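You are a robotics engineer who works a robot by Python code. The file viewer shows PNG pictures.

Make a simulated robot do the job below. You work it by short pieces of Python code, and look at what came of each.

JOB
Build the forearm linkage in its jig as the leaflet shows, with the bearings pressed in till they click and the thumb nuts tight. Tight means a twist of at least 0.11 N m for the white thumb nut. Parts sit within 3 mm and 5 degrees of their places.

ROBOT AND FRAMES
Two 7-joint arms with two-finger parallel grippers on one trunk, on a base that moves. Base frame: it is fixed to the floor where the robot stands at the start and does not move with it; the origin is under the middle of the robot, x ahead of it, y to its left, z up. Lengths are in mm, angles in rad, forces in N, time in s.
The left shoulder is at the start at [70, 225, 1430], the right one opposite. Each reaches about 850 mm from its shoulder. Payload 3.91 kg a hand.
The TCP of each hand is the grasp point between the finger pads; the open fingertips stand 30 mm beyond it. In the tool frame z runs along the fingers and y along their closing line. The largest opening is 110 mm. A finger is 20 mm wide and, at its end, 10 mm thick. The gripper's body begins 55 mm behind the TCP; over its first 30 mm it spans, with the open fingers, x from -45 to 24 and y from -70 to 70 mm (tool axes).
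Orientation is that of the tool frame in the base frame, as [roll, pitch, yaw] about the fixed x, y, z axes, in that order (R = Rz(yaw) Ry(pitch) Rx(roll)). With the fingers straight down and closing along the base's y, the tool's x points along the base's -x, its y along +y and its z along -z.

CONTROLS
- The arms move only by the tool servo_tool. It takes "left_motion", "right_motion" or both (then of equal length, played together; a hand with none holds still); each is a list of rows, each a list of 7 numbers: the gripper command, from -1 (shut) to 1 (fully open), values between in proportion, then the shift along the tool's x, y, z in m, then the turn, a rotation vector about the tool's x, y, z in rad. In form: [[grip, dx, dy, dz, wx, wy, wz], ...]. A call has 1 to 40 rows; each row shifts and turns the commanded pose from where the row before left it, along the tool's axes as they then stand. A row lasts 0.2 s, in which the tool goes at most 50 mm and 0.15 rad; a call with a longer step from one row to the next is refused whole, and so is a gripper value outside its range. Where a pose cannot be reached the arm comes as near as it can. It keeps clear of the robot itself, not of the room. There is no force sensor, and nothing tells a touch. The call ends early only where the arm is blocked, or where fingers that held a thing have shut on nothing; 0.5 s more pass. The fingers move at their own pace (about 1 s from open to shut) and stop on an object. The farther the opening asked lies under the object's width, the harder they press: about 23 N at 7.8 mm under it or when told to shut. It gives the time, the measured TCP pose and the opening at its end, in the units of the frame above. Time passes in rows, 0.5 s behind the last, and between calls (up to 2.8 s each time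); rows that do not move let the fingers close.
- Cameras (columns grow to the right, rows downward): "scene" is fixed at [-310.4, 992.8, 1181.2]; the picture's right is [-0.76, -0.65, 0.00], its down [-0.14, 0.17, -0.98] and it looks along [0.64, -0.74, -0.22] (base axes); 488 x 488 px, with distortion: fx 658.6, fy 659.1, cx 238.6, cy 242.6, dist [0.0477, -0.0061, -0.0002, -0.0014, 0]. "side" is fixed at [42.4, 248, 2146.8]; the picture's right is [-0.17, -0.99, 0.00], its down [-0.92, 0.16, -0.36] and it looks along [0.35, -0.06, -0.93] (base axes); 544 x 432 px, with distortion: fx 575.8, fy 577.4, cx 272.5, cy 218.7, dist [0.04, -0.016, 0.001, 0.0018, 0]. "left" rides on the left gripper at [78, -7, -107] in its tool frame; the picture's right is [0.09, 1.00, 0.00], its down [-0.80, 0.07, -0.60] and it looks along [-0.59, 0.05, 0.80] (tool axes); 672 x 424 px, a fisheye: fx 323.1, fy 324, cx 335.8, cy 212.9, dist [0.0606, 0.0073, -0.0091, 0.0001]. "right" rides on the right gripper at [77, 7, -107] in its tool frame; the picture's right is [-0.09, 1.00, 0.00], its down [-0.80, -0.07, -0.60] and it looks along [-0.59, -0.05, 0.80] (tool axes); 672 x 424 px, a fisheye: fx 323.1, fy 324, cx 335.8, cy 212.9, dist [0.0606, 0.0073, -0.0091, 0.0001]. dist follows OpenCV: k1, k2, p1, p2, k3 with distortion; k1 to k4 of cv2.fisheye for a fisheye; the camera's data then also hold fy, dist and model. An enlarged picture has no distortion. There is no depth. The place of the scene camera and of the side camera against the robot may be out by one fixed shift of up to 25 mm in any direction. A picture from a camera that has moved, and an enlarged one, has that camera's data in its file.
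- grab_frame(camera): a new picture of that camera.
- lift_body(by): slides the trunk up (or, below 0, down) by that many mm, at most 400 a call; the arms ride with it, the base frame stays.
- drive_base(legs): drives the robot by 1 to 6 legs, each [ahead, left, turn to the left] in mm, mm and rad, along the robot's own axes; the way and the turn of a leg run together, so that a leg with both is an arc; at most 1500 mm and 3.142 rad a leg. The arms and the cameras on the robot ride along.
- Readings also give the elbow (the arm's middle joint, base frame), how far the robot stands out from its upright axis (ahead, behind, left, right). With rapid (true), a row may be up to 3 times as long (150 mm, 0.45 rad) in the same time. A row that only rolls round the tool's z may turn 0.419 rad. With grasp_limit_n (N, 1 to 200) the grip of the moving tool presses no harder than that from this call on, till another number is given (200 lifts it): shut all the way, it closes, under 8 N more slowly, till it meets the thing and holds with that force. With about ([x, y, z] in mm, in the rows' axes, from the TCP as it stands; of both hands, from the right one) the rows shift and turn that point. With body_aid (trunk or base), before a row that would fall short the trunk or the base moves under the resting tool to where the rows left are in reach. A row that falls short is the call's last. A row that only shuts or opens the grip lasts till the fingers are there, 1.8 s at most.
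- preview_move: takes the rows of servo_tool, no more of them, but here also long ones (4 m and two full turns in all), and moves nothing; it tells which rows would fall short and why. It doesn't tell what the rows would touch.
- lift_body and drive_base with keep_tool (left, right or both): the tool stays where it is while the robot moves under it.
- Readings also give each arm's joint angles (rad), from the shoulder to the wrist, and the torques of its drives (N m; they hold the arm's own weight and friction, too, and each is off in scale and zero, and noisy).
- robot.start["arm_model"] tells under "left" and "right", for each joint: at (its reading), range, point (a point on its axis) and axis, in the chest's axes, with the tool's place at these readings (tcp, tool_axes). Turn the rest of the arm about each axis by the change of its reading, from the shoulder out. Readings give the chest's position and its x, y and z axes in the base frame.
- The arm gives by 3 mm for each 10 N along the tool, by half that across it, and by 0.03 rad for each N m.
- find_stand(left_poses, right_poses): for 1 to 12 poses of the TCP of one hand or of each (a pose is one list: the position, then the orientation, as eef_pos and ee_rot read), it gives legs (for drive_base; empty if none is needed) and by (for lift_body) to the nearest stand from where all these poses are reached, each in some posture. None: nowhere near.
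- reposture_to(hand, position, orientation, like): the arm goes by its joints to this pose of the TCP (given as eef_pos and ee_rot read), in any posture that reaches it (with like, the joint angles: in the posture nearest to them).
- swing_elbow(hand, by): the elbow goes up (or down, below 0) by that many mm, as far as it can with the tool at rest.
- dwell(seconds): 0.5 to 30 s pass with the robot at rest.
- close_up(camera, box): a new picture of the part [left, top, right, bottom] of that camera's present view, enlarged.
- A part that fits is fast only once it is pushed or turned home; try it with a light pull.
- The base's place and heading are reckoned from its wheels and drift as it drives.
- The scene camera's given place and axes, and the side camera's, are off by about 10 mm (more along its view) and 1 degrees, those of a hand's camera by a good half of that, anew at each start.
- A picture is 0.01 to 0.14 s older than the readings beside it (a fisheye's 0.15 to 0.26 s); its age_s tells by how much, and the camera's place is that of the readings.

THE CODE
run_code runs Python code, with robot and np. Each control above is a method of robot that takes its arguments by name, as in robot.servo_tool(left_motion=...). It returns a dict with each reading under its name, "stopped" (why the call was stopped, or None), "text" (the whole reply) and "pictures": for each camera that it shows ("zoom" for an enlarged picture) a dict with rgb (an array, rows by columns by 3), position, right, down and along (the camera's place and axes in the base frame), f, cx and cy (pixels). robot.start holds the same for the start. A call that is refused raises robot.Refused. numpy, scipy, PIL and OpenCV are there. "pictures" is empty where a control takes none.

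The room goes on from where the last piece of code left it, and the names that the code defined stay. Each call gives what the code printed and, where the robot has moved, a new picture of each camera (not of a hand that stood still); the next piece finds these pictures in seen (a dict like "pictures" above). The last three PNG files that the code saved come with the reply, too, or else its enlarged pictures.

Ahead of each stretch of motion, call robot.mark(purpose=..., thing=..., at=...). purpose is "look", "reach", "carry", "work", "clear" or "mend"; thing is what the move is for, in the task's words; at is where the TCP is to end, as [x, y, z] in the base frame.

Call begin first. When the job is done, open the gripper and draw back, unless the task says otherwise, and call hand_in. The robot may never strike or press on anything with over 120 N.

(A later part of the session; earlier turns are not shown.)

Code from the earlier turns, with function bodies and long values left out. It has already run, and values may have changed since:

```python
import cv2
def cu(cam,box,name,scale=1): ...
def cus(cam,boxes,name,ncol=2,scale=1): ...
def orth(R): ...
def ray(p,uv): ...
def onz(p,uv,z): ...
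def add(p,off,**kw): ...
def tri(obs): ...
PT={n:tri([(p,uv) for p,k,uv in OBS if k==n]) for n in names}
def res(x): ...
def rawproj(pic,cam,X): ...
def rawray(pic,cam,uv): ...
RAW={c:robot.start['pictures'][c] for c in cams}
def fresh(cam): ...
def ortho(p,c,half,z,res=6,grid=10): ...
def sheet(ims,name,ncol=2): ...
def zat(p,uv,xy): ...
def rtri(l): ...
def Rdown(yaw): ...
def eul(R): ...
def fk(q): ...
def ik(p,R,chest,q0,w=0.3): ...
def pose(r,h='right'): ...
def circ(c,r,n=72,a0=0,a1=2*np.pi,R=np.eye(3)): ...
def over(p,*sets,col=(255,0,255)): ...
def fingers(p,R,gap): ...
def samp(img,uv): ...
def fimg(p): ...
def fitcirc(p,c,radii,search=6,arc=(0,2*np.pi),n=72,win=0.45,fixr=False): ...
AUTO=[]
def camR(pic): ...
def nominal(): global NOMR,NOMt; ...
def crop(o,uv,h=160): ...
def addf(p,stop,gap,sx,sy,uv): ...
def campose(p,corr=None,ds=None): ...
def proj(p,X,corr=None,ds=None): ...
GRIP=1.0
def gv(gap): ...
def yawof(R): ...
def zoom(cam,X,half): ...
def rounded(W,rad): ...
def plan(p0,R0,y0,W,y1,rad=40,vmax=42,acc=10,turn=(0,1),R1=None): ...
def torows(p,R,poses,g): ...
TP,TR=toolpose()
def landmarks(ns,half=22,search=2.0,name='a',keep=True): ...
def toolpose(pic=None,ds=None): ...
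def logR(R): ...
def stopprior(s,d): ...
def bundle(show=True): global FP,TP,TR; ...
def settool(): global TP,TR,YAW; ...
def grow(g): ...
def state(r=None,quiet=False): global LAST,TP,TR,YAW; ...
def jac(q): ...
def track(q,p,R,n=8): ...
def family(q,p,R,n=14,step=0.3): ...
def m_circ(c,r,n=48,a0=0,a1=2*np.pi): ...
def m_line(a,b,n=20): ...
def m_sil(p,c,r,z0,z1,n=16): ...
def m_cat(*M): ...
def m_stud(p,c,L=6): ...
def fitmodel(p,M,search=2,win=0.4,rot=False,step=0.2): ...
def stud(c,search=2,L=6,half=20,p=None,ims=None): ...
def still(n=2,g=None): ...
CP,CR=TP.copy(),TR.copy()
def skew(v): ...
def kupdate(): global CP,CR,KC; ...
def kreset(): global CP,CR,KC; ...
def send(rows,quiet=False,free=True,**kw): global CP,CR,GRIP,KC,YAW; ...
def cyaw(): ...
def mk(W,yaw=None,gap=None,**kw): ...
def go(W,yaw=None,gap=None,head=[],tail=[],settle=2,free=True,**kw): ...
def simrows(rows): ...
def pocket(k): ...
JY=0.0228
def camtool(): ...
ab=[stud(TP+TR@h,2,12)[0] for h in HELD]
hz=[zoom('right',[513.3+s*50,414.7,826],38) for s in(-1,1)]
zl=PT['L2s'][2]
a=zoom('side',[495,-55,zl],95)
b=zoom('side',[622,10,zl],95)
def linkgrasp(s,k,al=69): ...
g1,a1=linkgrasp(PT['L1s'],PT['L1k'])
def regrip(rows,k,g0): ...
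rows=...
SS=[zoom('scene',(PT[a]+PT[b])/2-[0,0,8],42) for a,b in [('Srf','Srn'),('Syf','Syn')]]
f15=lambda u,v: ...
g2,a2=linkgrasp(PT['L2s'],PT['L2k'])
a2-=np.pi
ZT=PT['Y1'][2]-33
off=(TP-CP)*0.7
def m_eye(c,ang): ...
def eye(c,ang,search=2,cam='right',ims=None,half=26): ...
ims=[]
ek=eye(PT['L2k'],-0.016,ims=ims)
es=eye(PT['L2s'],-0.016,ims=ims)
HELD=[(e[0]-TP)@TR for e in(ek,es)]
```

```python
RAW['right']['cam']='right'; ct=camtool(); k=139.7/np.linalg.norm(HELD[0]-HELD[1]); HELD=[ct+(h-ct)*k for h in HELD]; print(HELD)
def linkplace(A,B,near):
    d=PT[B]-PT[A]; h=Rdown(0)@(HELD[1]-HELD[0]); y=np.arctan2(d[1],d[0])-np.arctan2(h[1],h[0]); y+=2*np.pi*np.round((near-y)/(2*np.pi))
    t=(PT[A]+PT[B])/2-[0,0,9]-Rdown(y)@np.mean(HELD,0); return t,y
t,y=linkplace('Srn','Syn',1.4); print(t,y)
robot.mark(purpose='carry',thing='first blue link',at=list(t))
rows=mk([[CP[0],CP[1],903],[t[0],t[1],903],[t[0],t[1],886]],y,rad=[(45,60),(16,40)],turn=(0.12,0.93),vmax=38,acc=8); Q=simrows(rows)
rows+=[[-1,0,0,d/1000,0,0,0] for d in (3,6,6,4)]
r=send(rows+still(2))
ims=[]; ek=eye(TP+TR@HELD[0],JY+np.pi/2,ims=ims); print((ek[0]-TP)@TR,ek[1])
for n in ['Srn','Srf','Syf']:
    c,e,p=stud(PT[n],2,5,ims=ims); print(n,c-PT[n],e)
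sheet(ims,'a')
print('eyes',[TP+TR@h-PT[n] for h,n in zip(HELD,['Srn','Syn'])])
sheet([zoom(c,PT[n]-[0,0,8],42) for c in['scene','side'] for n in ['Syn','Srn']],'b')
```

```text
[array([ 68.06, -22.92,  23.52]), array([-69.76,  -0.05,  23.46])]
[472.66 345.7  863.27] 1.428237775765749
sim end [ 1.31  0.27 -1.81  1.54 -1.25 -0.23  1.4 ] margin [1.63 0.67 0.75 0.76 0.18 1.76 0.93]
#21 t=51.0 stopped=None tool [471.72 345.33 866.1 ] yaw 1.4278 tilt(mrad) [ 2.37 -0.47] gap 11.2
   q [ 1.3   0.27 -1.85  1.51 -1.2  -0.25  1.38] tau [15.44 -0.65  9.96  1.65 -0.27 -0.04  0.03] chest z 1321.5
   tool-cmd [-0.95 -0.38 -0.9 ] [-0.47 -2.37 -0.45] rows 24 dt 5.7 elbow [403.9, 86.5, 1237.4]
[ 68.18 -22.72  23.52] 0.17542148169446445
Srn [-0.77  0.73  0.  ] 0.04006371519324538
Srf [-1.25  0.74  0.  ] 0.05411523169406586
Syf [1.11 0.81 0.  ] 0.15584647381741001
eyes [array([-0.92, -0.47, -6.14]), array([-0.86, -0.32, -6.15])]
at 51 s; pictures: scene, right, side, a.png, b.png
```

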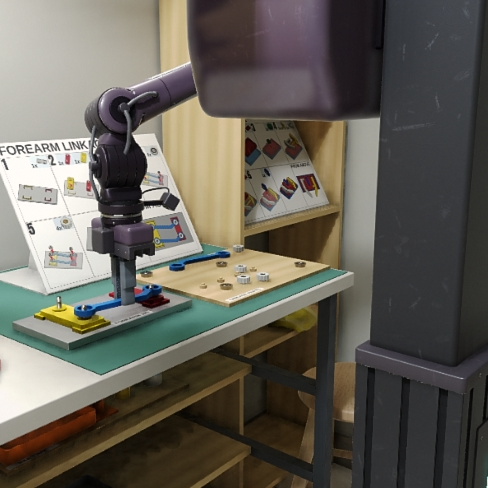

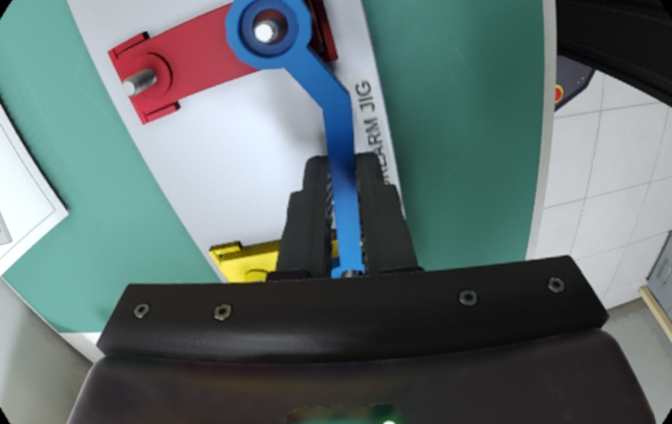

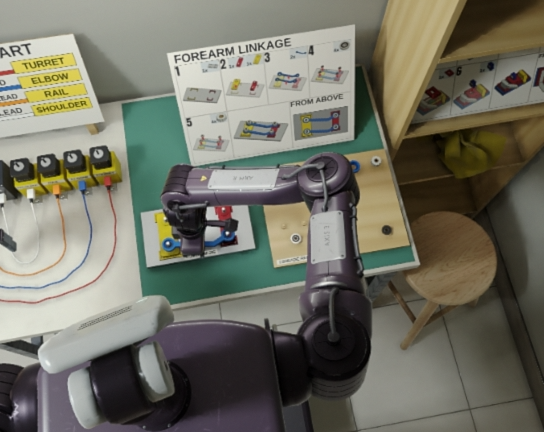

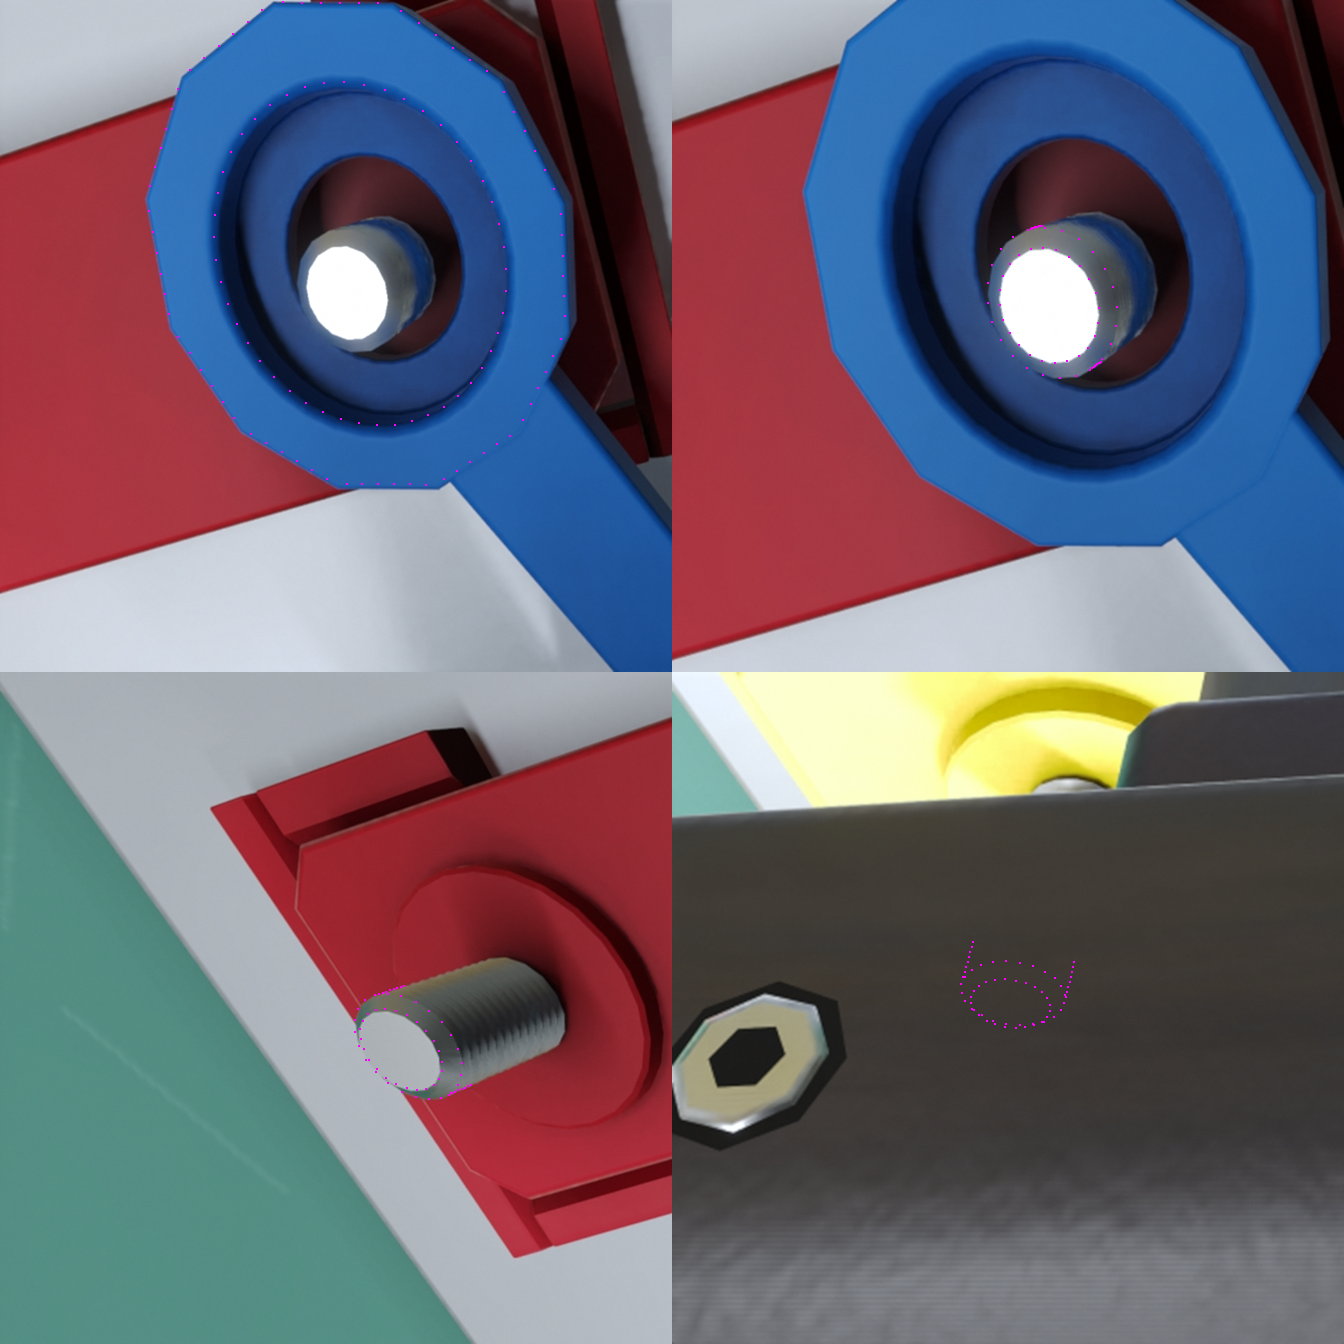

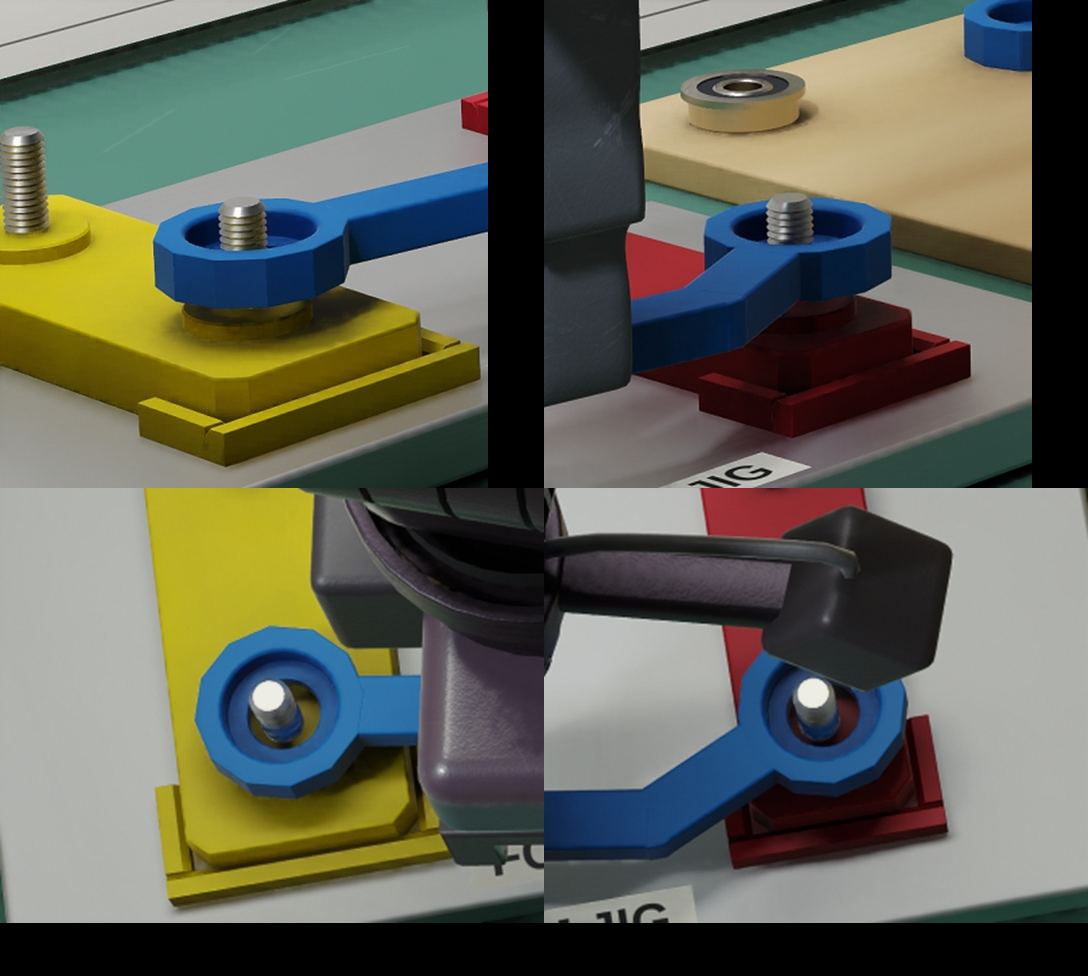

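```python
def sidecheck(n,z,ims=None):
    p=zoom('side',PT[n]-[0,0,6],50); c,rr,e=fitcirc(p,PT[n],[3.0],search=1.5); c0=np.r_[PT[n][:2],z]; d,e2,P=fitmodel(p,m_eye(c0,JY+np.pi/2),2.5)
    if ims is not None: ims.append(over(p,P[::2]))
    print(n,'stud',(c-PT[n])[:2],'eye-stud',(c0+d-c)[:2],round(e,3),round(e2,3)); return (c0+d-c)[:2]
o=[sidecheck(n,PT[n][2]-6.14) for n in['Srn','Syn']]
dl=-np.mean(o+[np.array([-.35,-1.3])],0); dy=(o[1][0]-o[0][0])/140; print(dl,dy)
assert np.linalg.norm(dl)<2 and abs(dy)<0.01
r=go([CP+np.r_[dl,-1.2],CP+np.r_[dl,-3.3]],cyaw()+dy,rad=1,vmax=2,acc=2,free=False)
ims=[]; ek=eye(TP+TR@HELD[0],JY+np.pi/2,ims=ims); c,e,p=stud(PT['Srn'],2,5); print('hand eye-stud',ek[0]-c)
o=[sidecheck(n,PT[n][2]-9,ims) for n in['Srn','Syn']]
sheet(ims+[zoom('scene',PT['Syn']-[0,0,8],42)],'a')
```

```text
Srn stud [-0.04 -0.14] eye-stud [-0.5  -0.91] 0.03 0.168
Syn stud [0.1  0.02] eye-stud [-0.53 -0.9 ] 0.03 0.158
[0.46 1.04] -0.00021615536244975634
#22 t=52.1 stopped=None tool [472.65 346.31 863.69] yaw 1.4277 tilt(mrad) [ 2.92 -0.81] gap 11.2
   q [ 1.29  0.26 -1.85  1.5  -1.19 -0.25  1.38] tau [14.83 -1.68  9.98  1.29 -0.2   0.08  0.07] chest z 1321.5
   tool-cmd [-0.22 -0.35  0.24] [-0.81 -2.92 -0.57] rows 5 dt 1.1 elbow [402.3, 87.6, 1232.1]
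hand eye-stud [-0.01  0.21 -8.52]
Srn stud [-0.08 -0.12] eye-stud [-0.13  0.51] 0.039 0.213
Syn stud [0.11 0.03] eye-stud [0.07 0.72] 0.028 0.174
at 52 s; pictures: scene, right, side, a.png
```

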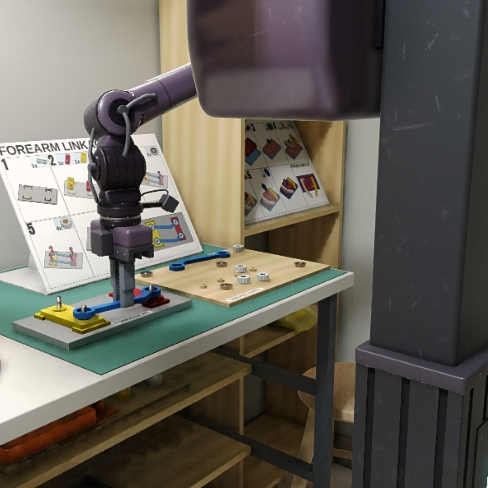

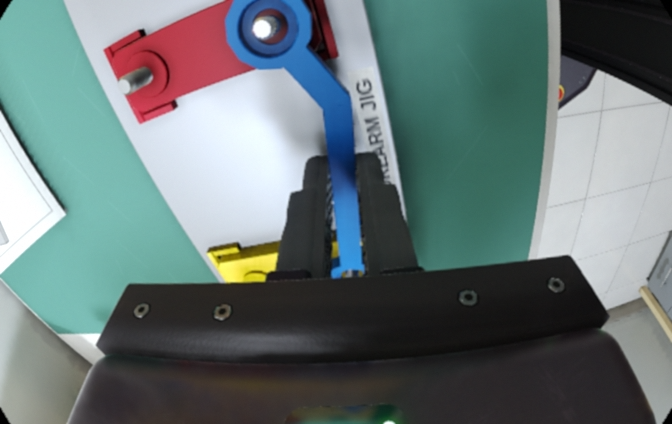

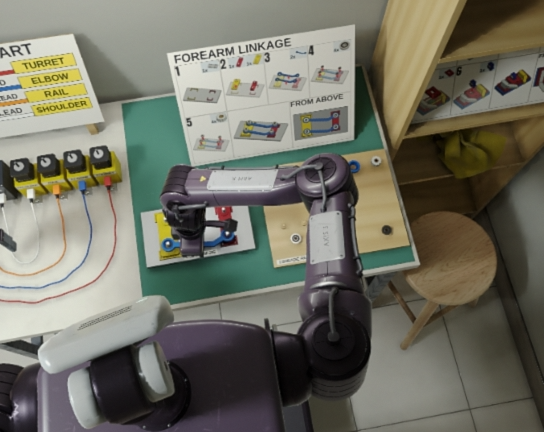

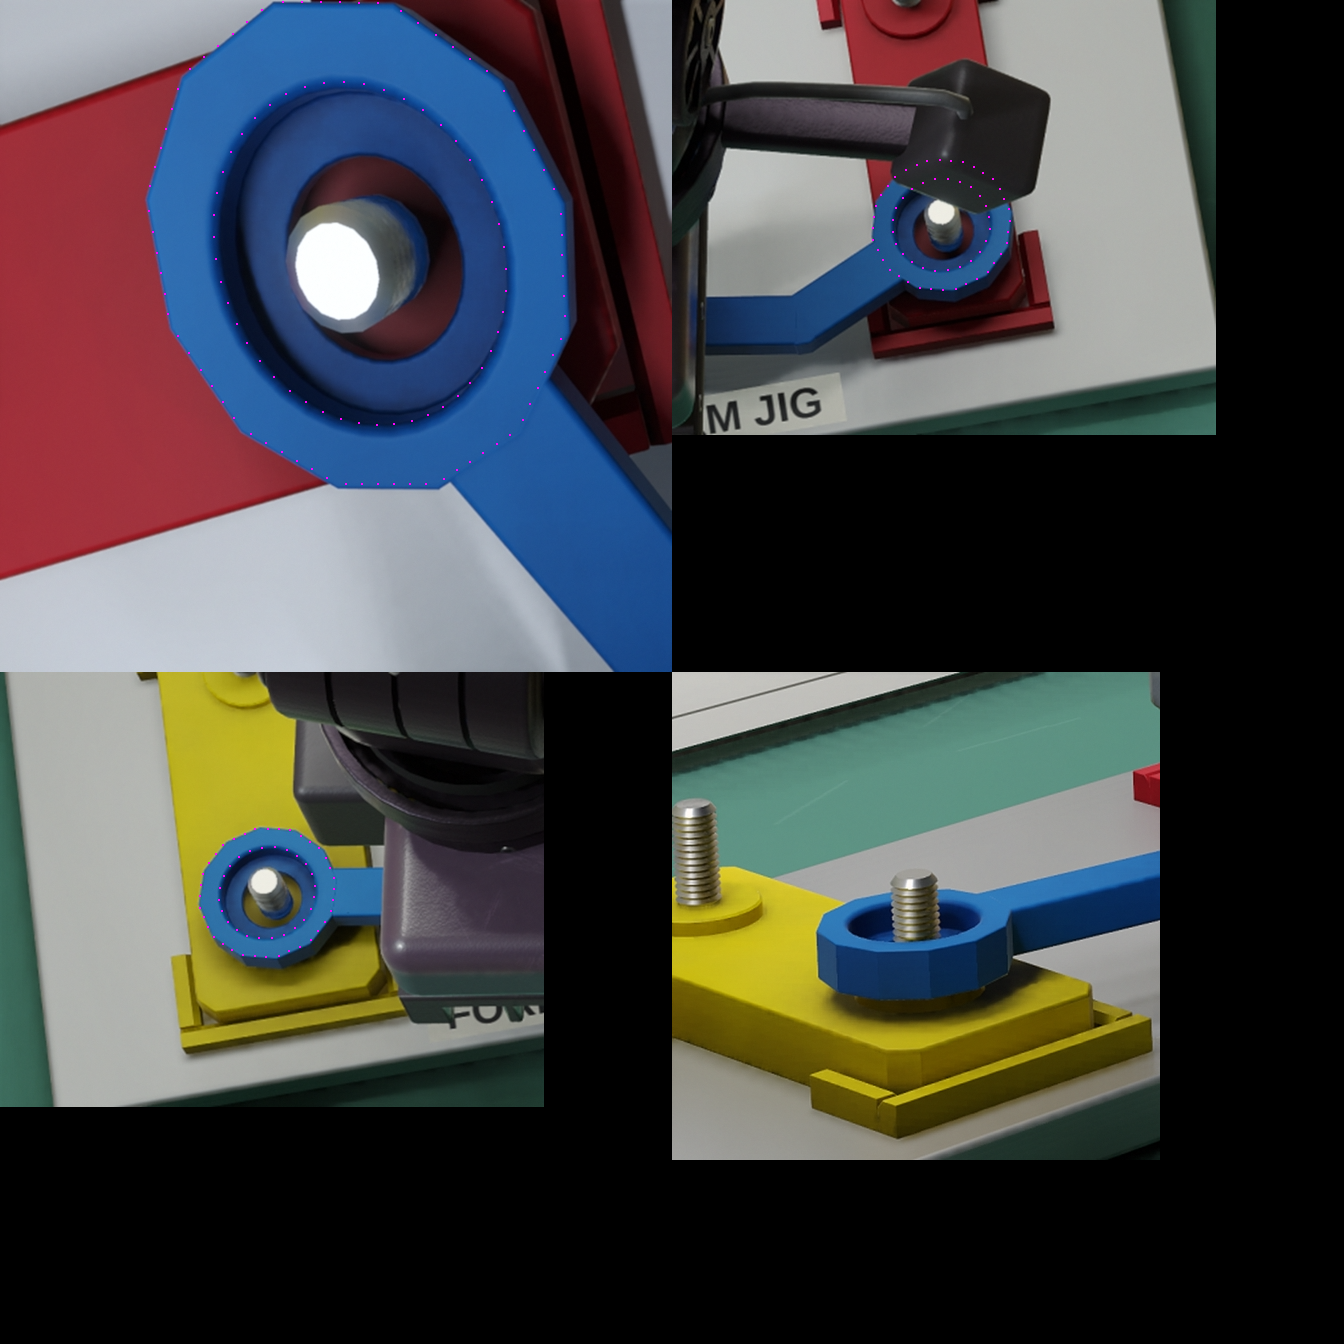

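```python
def nudge(v,g=None,wz=0.): return [[GRIP if g is None else g]+[float(a) for a in CR.T@np.array(v,float)/1000]+[0,0,wz]]
robot.mark(purpose='clear',thing='first blue link',at=list(CP))
r=send(nudge([0,-0.3,-0.2])+grow(gv(25)),quiet=True)
g1,a1=linkgrasp(PT['L1s'],PT['L1k'])
robot.mark(purpose='reach',thing='second blue link',at=[g1[0],g1[1],ZT+31.5])
rows=mk([[CP[0],CP[1],902],[g1[0],g1[1],892],[g1[0],g1[1],858]],a1,rad=[(22,45),(25,45)],turn=(0.14,0.9),vmax=42,acc=10); Q=simrows(rows)
r=send(rows+still(2))
_=landmarks(['B2','N2','N3','N4','B3'],name=None,search=3)
ims=[]
o=[sidecheck(n,PT[n][2]-9,ims) for n in['Srn','Syn']]
es=eye(PT['L1s'],1.558,ims=ims); ek=eye(PT['L1k'],1.558,ims=ims); print(es[0]-PT['L1s'],ek[0]-PT['L1k'])
sheet(ims,'a')
```

```text
sim end [ 1.35  0.58 -1.99  0.81 -1.05  0.22  0.49] margin [1.53 0.65 0.58 0.77 0.21 1.77 1.6 ]
#24 t=57.1 stopped=None tool [630.94  10.73 856.94] yaw 1.3946 tilt(mrad) [3.6 2.8] gap 24.9
   q [ 1.34  0.6  -1.96  0.83 -1.05  0.19  0.49] tau [18.37  1.77  7.59 -2.33 -0.23 -0.02  0.06] chest z 1320.8
   tool-cmd [-1.27  2.14 -1.06] [ 2.8 -3.6 -2.5] rows 17 dt 4.1 elbow [369.5, -10.8, 1256.2]
B2 [-0.46  1.71  0.  ] [5.63 9.23] 0.003
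N2 [-0.34  1.66  0.  ] [5.68] 0.023
N3 [-0.49  1.59  0.  ] [5.67] 0.023
N4 [-0.58  1.65  0.  ] [5.67] 0.025
B3 [-0.82  2.06  0.  ] [5.62 9.22] 0.021
Srn stud [-0.05 -0.14] eye-stud [-1.24  0.24] 0.039 0.185
Syn stud [0.13 0.03] eye-stud [-1.07  0.19] 0.042 0.178
[-0.08  1.74  0.  ] [0.06 1.96 0.  ]
at 57 s; pictures: scene, right, side, a.png
```

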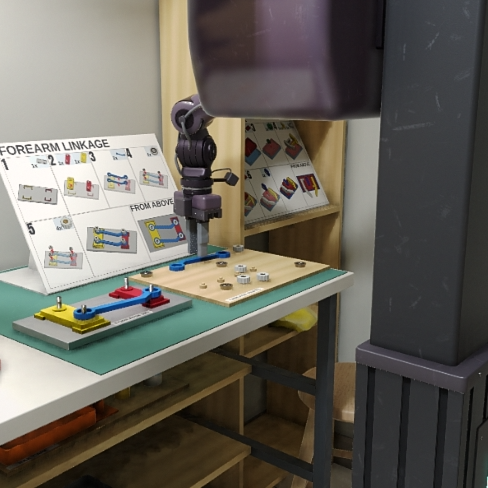

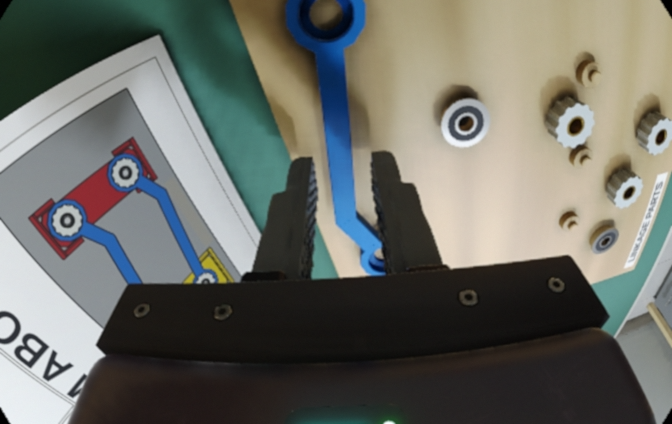

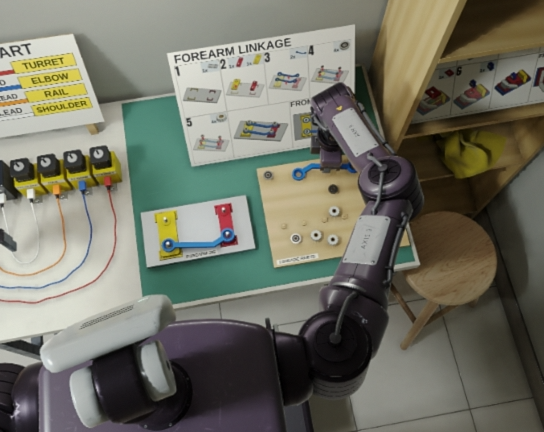

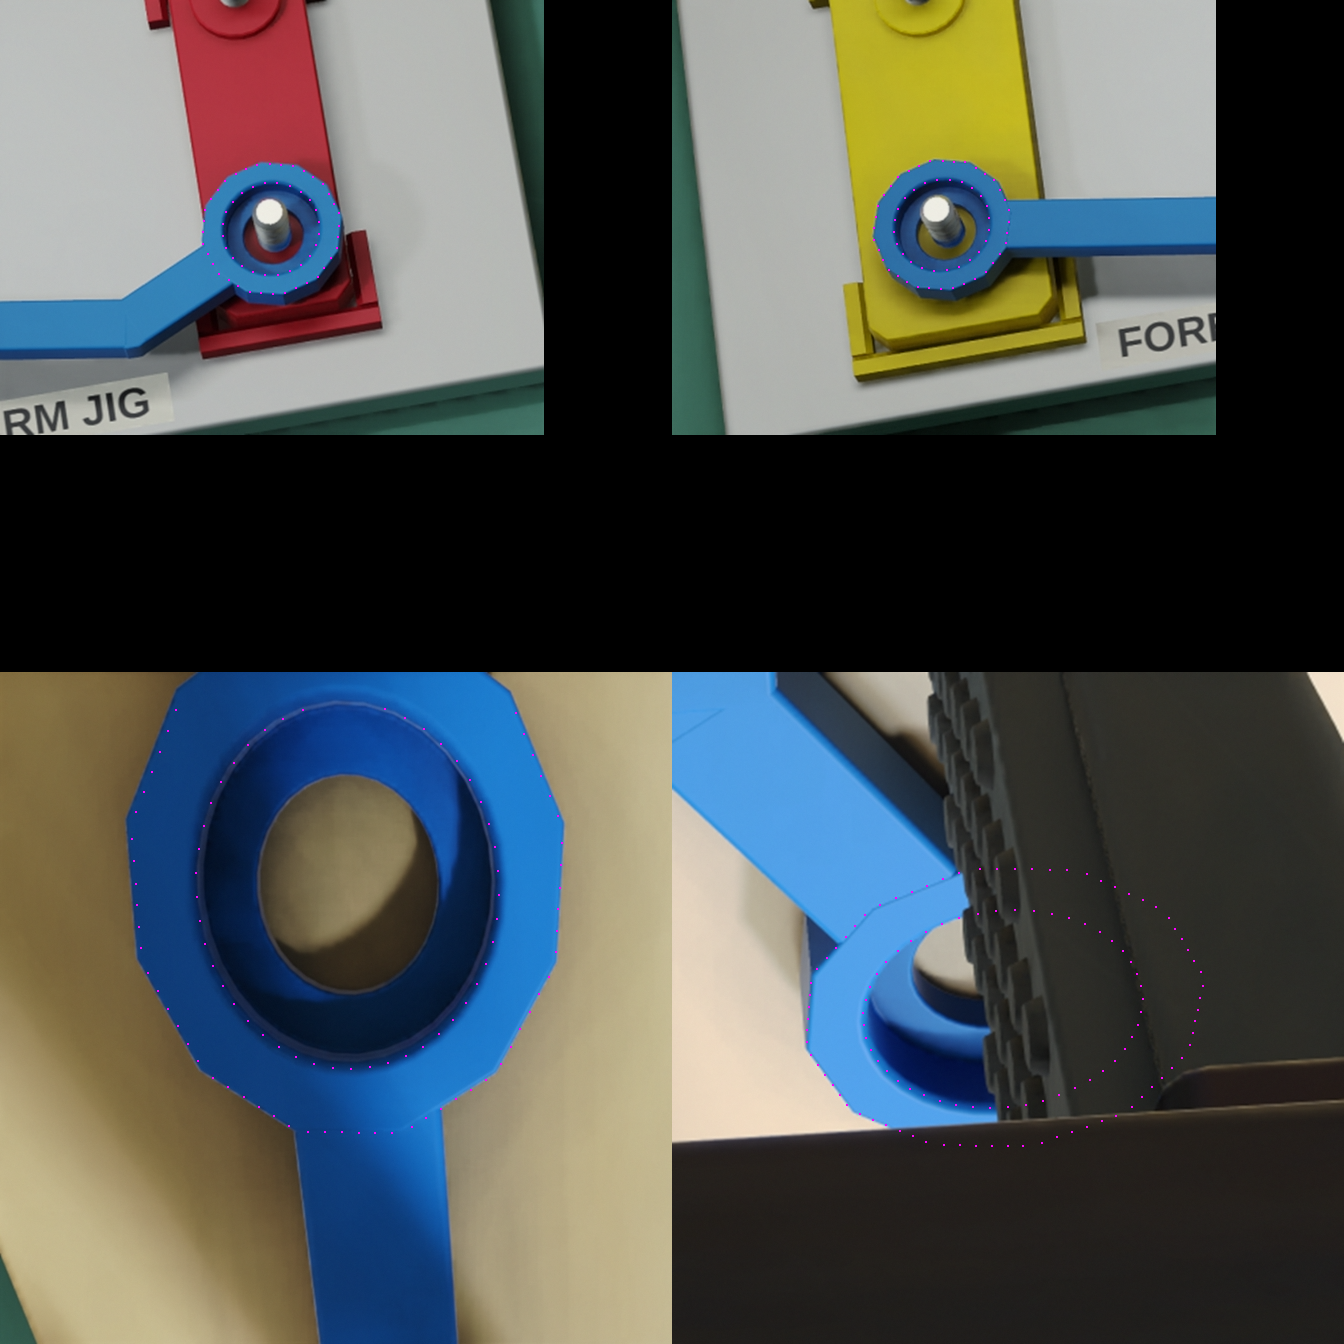

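```python
bundle(show=['L1k','L1s'])
def m_eye(c,ang,R=16.5):
    c=np.array(c,float); V=[c+R*np.array([np.cos(ang+k*np.pi/6),np.sin(ang+k*np.pi/6),0]) for k in range(13)]
    return m_cat(*[m_line(V[k]*.9+V[k+1]*.1,V[k]*.1+V[k+1]*.9,6) for k in range(12)],m_circ(c-[0,0,.2],11.25))
for R in (16.2,16.35,16.5,16.65):
    p=zoom('right',PT['L1s'],26) if R==16.2 else p; print(R,fitmodel(p,m_eye(PT['L1s'],1.558,R),1)[:2])
ims=[];o=[sidecheck(n,PT[n][2]-9) for n in['Srn','Syn']]
for n,oo in zip(['Srn','Syn'],o):
    p=zoom('scene',PT[n]-[0,0,8],42); c=PT[n]+np.r_[oo,-9]; ims.append(cv2.resize(crop(over(p,m_eye(c,JY)[0][::2],m_eye(c-[0,0,9],JY)[0][:72:2],PT[n]),proj(p,c),130),None,fx=2.6,fy=2.6,interpolation=cv2.INTER_CUBIC))
g1,a1=linkgrasp(PT['L1s'],PT['L1k'])
off=(TP-CP)*0.8
r=go([np.r_[g1,ZT+31.5]-off],a1,tail=grow(-1),vmax=10,acc=5,free=False)
es=eye(PT['L1s'],1.558,ims=ims); ek=eye(PT['L1k'],1.558,ims=ims); print(es,ek,[(e[0]-TP)@TR for e in(ek,es)])
_=landmarks(['B2','N2','N3','N4','B3'],name=None,search=3)
sheet(ims,'a')
```

```text
scene [-0.08 14.2   2.18] [-0.39  0.76  0.01] [1.07 0.93 1.11] [0.04 0.05 0.04]
right [-3.66 -0.6   6.09] [-0.16 -0.09  0.09] [0.09 0.14 0.19] [0.04 0.03 0.03]
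('right', 14) [-0.64 -0.55 -0.19] [-0.93 -0.06 -0.09]
('right', 16) [-0.26  0.08  0.22] [ 0.46 -0.53 -0.83]
('right', 17) [ 0.63  0.03 -0.01] [ 0.01  1.15 -2.08]
('right', 19) [-0.53 -0.03 -0.22] [-0.26 -0.18  0.43]
('right', 24) [-0.81 -2.14 -0.09] [ 0.26 -0.    0.51]
L1k [622.01  80.37 818.38] [0.19 0.18 0.23]
L1s [620.25 -59.22 818.43] [0.2  0.18 0.24]
FP [ 0.63  9.77 29.99] NOM [  77.83    7.03 -107.2 ]
rms 0.8051333536757957 fingers 1.3933409656659825
bad [('left', 0, 'L1s', array([3. , 0.6])), ('right', 0, 'L2k', array([-0.3,  4.8])), ('right', 1, 'R1', array([-1.8, -3.1])), ('right', 2, 'R2', array([3.6, 1.1]))]
tool [631.17   9.43 856.54] yaw 1.3945 tilt [3.49 2.36] tool-cmd [-0.75  0.4  -1.15] [ 1.88 -3.36 -2.44]
16.2 (array([0.14, 0.24, 0.  ]), np.float64(0.1585211709932835))
16.35 (array([ 0.2 , -0.03,  0.  ]), np.float64(0.1312493072965804))
16.5 (array([ 0.13, -0.16,  0.  ]), np.float64(0.14184065964591025))
16.65 (array([-0.03, -0.14,  0.  ]), np.float64(0.1293039623018065))
Srn stud [-0.08 -0.13] eye-stud [-1.03  0.16] 0.032 0.138
Syn stud [0.12 0.05] eye-stud [-1.04  0.05] 0.036 0.177
#25 t=58.8 stopped=None tool [631.92   8.91 842.79] yaw 1.3946 tilt(mrad) [0.77 2.08] gap 11.0
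   q [ 1.31  0.57 -1.96  0.76 -1.03  0.21  0.48] tau [18.72  1.01  6.87 -2.43 -0.2   0.02  0.03] chest z 1320.8
   tool-cmd [-0.84  0.49  0.76] [ 2.08 -0.77 -2.64] rows 5 dt 1.7 elbow [373.5, -1.8, 1245.3]
(array([619.87, -58.83, 818.43]), np.float64(0.16169485045686244)) (array([620.99,  78.47, 818.38]), np.float64(0.19432815805897524)) [array([-66.52,  22.97,  24.54]), array([68.85,  0.  , 24.21])]
B2 [0.34 0.23 0.  ] [5.61 9.18] 0.004
N2 [0.44 0.21 0.  ] [5.67] 0.02
N3 [0.37 0.17 0.  ] [5.66] 0.024
N4 [0.32 0.27 0.  ] [5.67] 0.031
B3 [0.2  0.33 0.  ] [5.61 9.2 ] 0.023
at 59 s; pictures: scene, right, side, a.png
```

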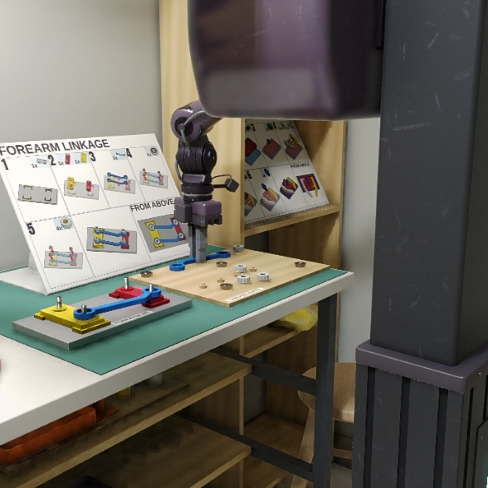

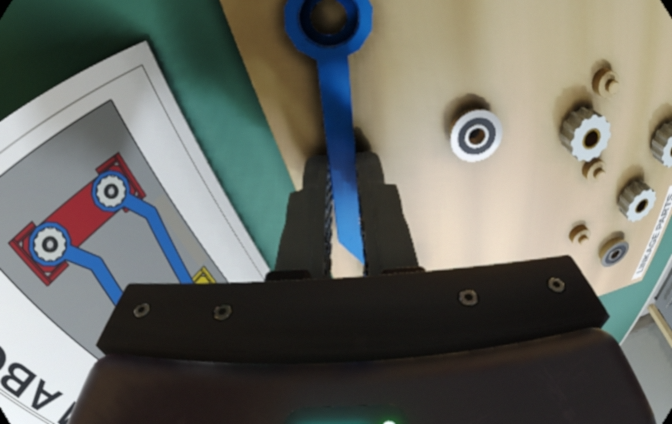

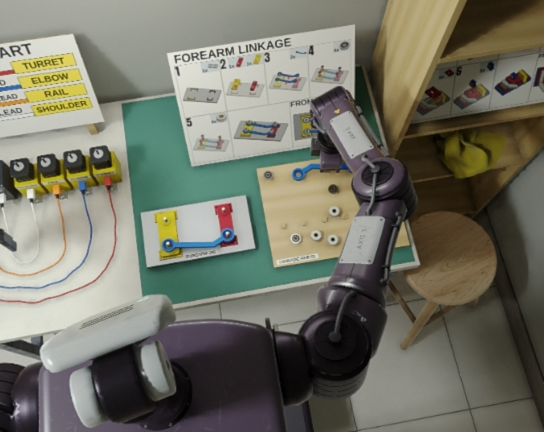

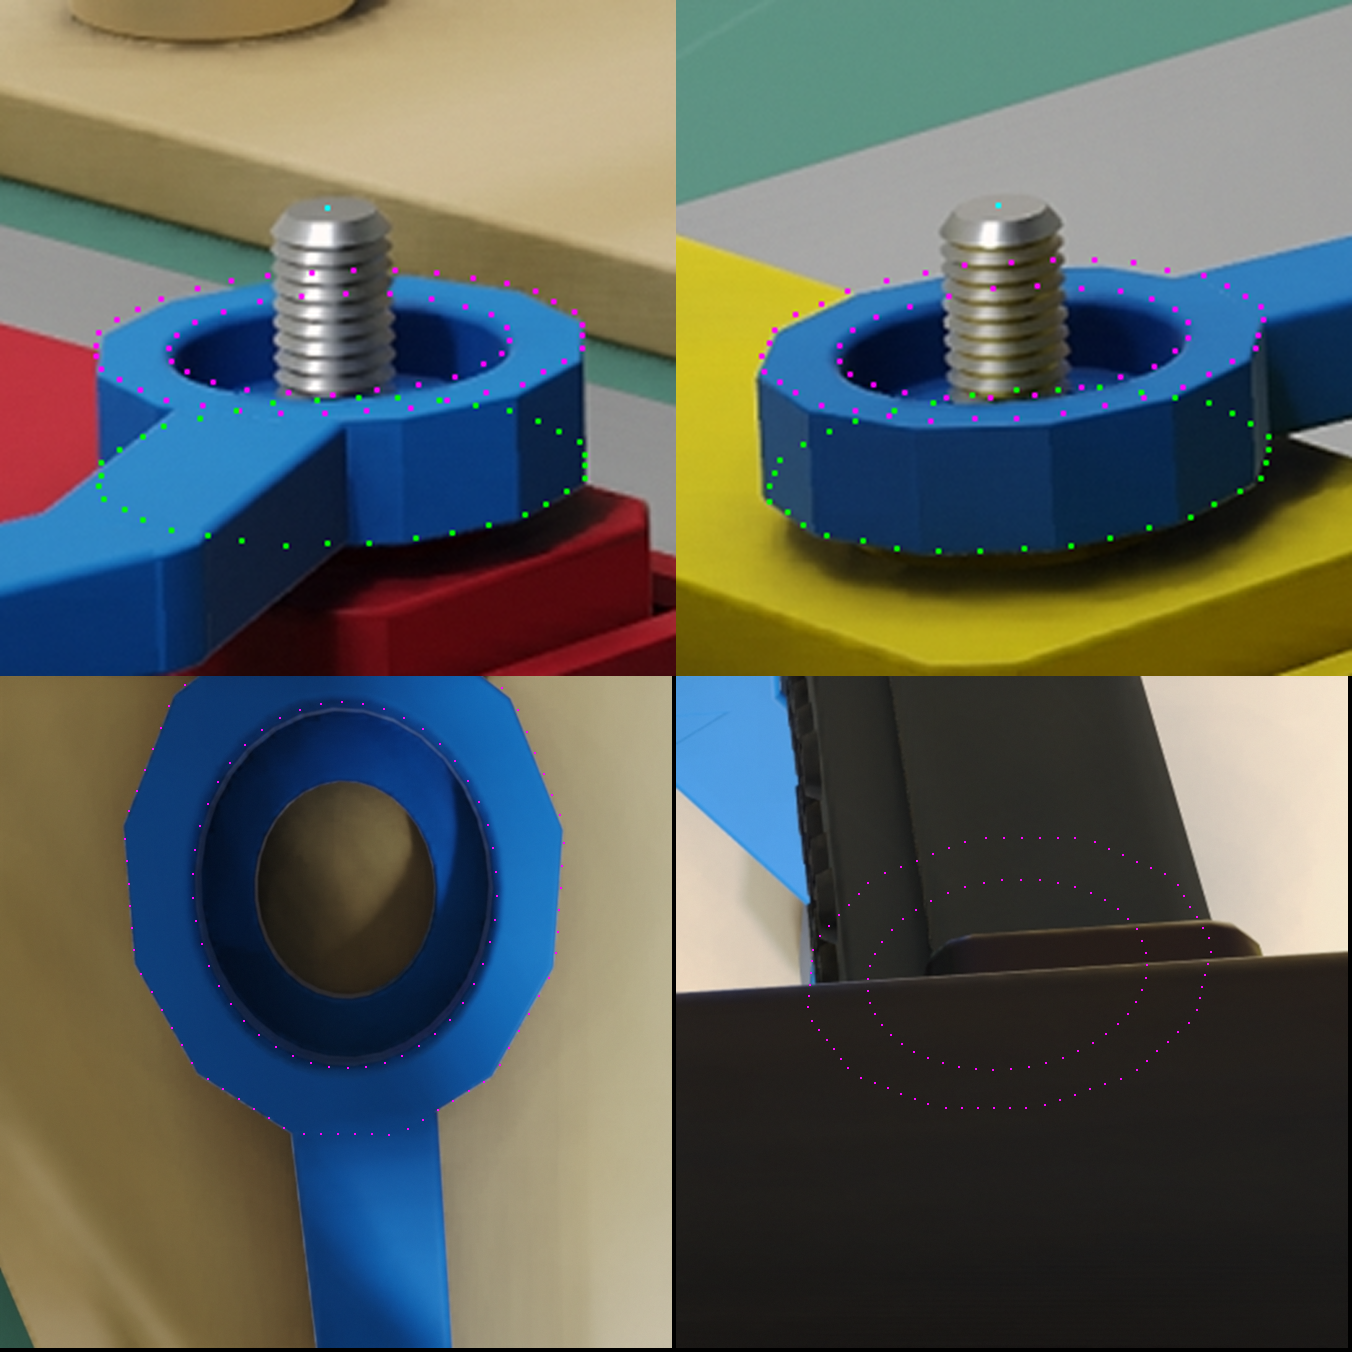

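```python
HELD=[np.array([-68.95,22.9,24.7]),np.array([68.85,0,24.5])]
t,y=linkplace('Srf','Syf',4.6); t[2]-=0.5; print(t,y)
robot.mark(purpose='carry',thing='second blue link',at=list(t))
rows=mk([[CP[0]-4,CP[1],903],[t[0],t[1],903],[t[0],t[1],886]],y,rad=[(45,60),(16,40)],turn=(0.07,0.96),vmax=38,acc=8); Q=simrows(rows); print(len(rows))
rows+=[[-1,0,0,d/1000,0,0,0] for d in (3,6,6,4)]
print(robot.preview_move(right_motion=rows)['text'])
r=send(rows+still(2))
ims=[]; es=eye(TP+TR@HELD[1],JY+np.pi/2,ims=ims); print((es[0]-TP)@TR,es[1])
for n in ['Syf','Syn']:
    c,e,p=stud(PT[n],2.5,5,ims=ims); print(n,c-PT[n],e)
    if n=='Syf': oh=es[0]-c; print('eye-stud',oh)
print('eyes',[TP+TR@h-PT[n] for h,n in zip(HELD,['Srf','Syf'])])
sheet(ims,'a')
ims=[];o=[sidecheck(n,es[0][2],ims) for n in['Srf','Syf']]
sheet(ims+[zoom('scene',PT[n]-[0,0,8],42) for n in ['Syf','Srf']],'b')
```

```text
[534.38 347.76 863.93] 4.568619972721446
sim end [ 1.67  0.01 -2.35  1.38 -0.81  0.23 -1.57] margin [1.27 0.41 0.21 0.71 0.37 1.77 1.43]
29
every row is in reach
#26 t=66.6 stopped=None tool [534.   347.11 867.73] yaw 4.5658 tilt(mrad) [ 0.22 -0.98] gap 11.0
   q [ 1.56  0.06 -2.25  1.33 -0.9   0.14 -1.67] tau [17.01  0.1   8.61 -1.58 -0.11  0.12 -0.07] chest z 1321.2
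   tool-cmd [-0.38 -0.65  0.73] [-0.97 -0.22 -2.85] rows 35 dt 7.8 elbow [420.6, 141.9, 1308.2]
[68.83 -0.12 24.5 ] 0.044566324872716355
Syf [ 0.56 -0.75  0.  ] 0.043258132774684516
eye-stud [-0.86  0.12 -5.65]
Syn [ 0.56 -0.7   0.  ] 0.06400416650264049
eyes [array([-0.57, -0.79, -5.72]), array([-0.18, -0.62, -5.65])]
Srf stud [ 0.17 -0.08] eye-stud [-1.12 -0.33] 0.028 0.138
Syf stud [0.18 0.03] eye-stud [-0.83 -0.41] 0.031 0.136
at 67 s; pictures: scene, right, side, a.png, b.png
```

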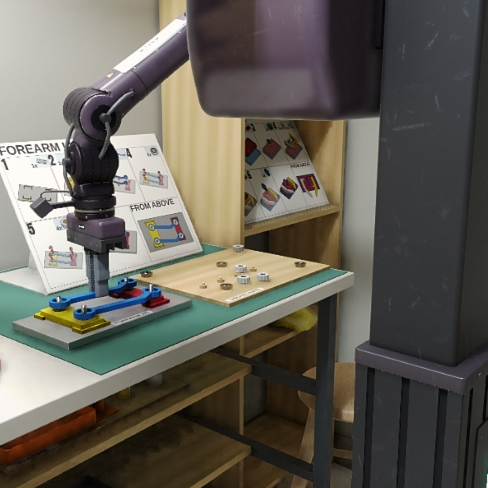

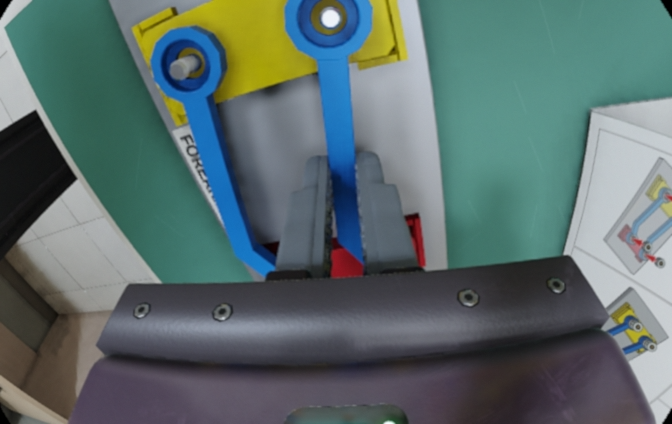

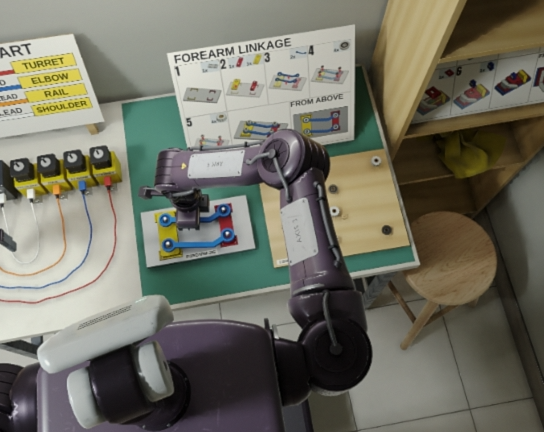

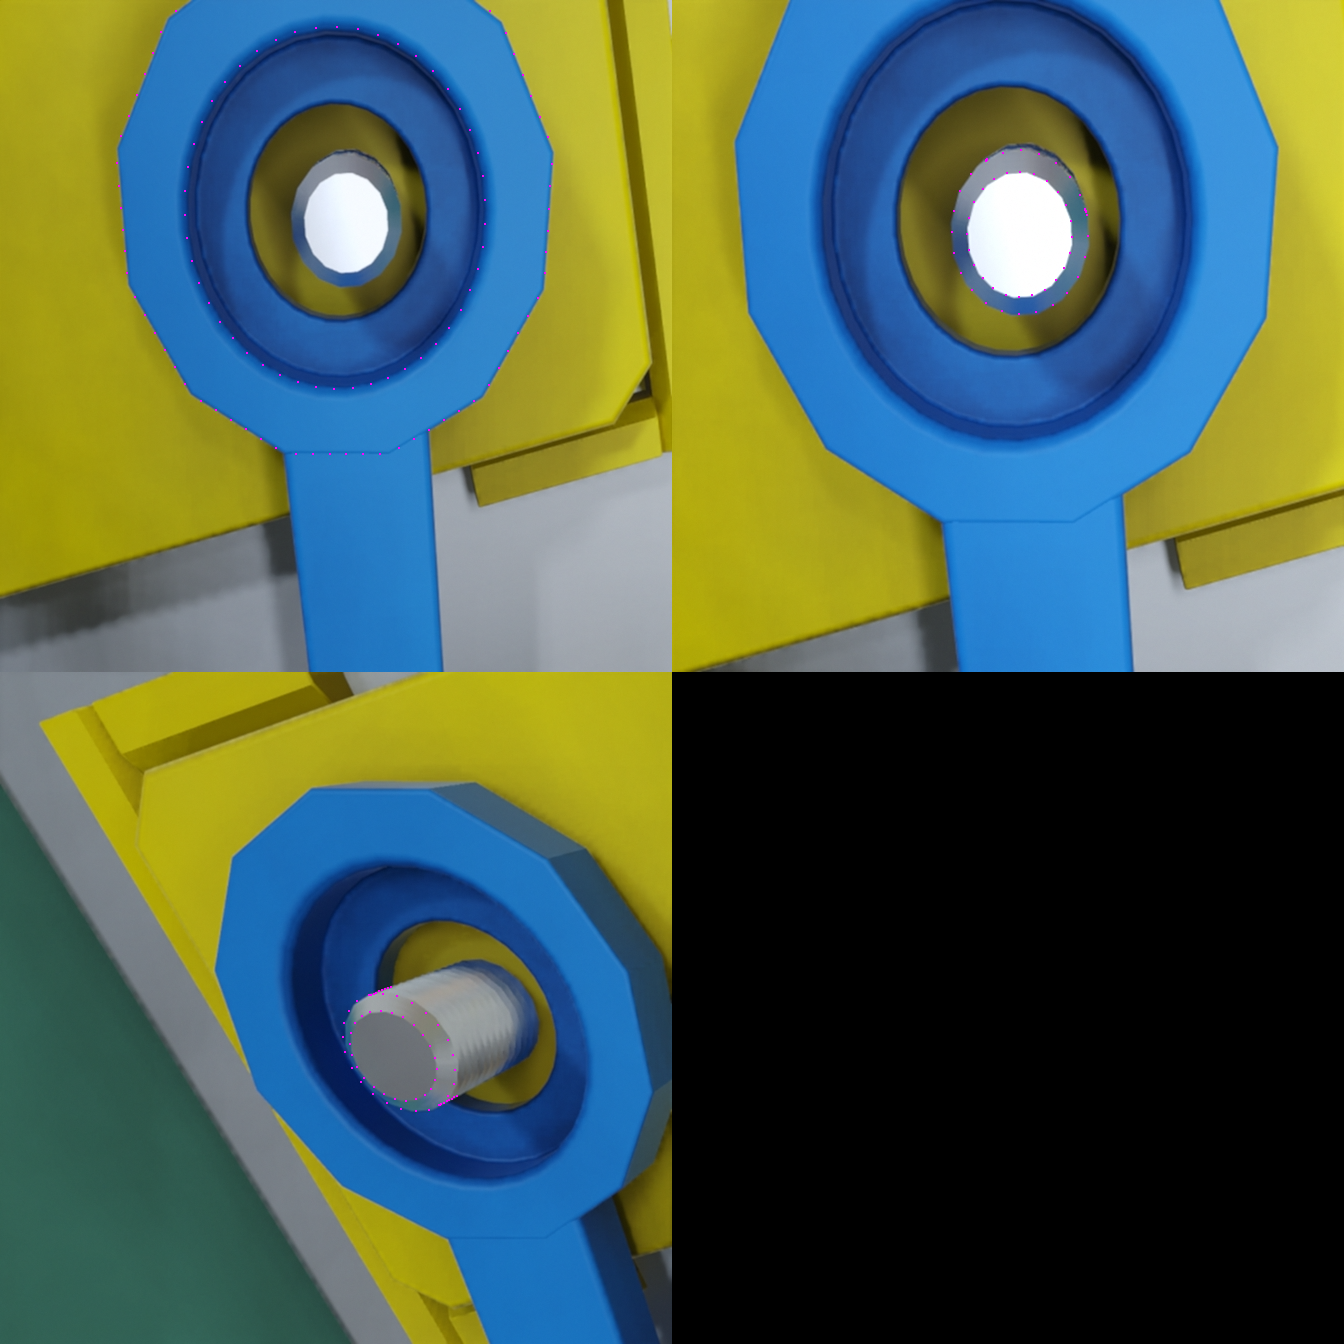

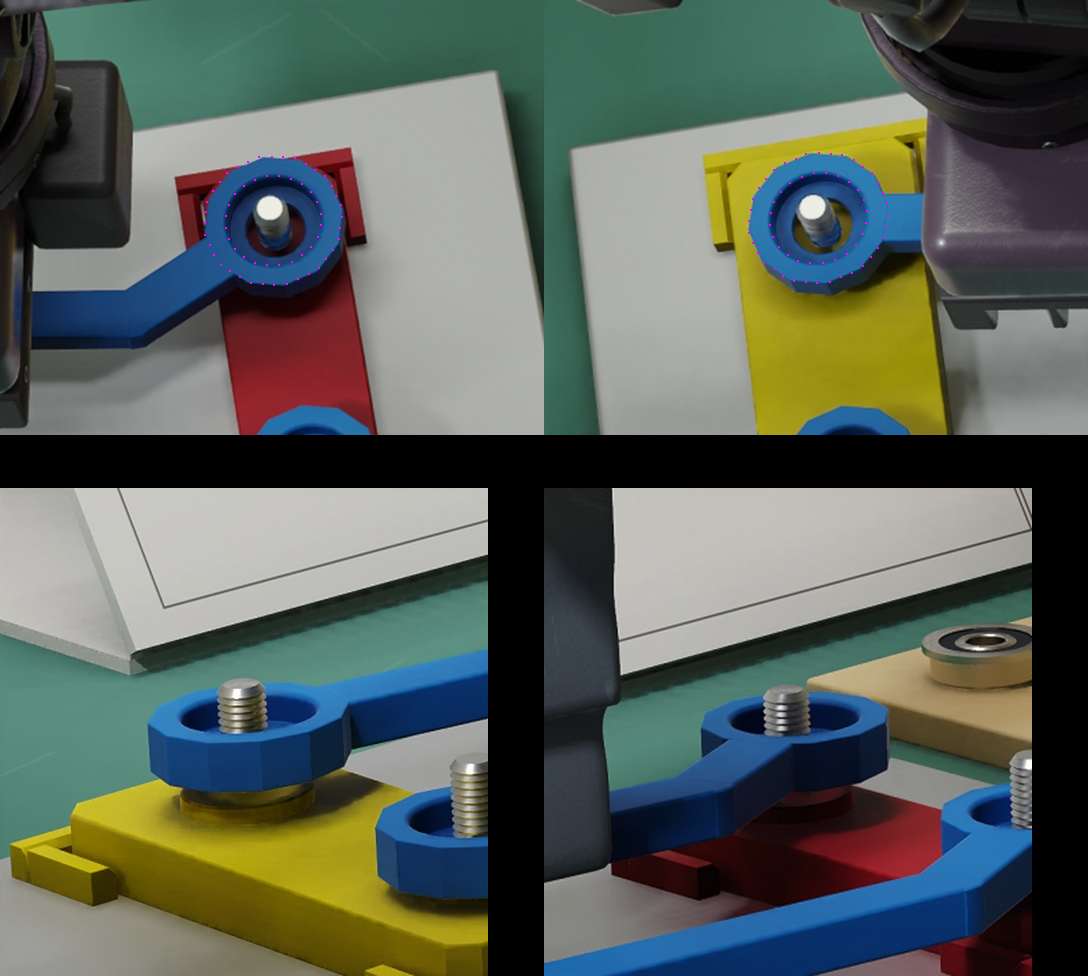

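```python
dl=np.array([1.0,0.1])
r=go([CP+np.r_[dl,-1.5],CP+np.r_[dl,-4.6]],cyaw()+0.002,rad=1,vmax=2,acc=2,free=False)
ims=[]; es=eye(TP+TR@HELD[1],JY+np.pi/2,ims=ims); c,e,p=stud(PT['Syf'],2,5); print('hand eye-stud',es[0]-c,(es[0]-TP)@TR)
o=[sidecheck(n,PT[n][2]-9.5) for n in['Srf','Syf']]
def sceneeye(n,oo,ims,dz=-9.5):
    p=zoom('scene',PT[n]-[0,0,8],42); c=PT[n]+np.r_[oo,dz]; ims.append(cv2.resize(crop(over(p,m_eye(c,JY)[0][::2],m_eye(c-[0,0,8.5],JY)[0][:72:2],PT[n]),proj(p,c),130),None,fx=2.6,fy=2.6,interpolation=cv2.INTER_CUBIC))
for n,oo in zip(['Srf','Syf'],o): sceneeye(n,oo,ims)
sheet(ims,'a')
```

```text
#27 t=67.9 stopped=None tool [535.19 347.66 862.84] yaw 4.5666 tilt(mrad) [0.4  0.09] gap 11.0
   q [ 1.55  0.05 -2.26  1.31 -0.9   0.14 -1.68] tau [16.01 -1.3   7.93 -2.04 -0.14  0.13  0.02] chest z 1321.2
   tool-cmd [-0.11 -0.06  0.27] [ 0.09 -0.4  -4.02] rows 6 dt 1.3 elbow [421.9, 143.4, 1301.4]
hand eye-stud [  0.33  -1.09 -10.47] [68.83 -0.12 24.5 ]
Srf stud [ 0.2  -0.09] eye-stud [-0.05 -0.77] 0.032 0.155
Syf stud [0.2  0.03] eye-stud [ 0.51 -0.9 ] 0.035 0.12
at 68 s; pictures: scene, right, side, a.png
```

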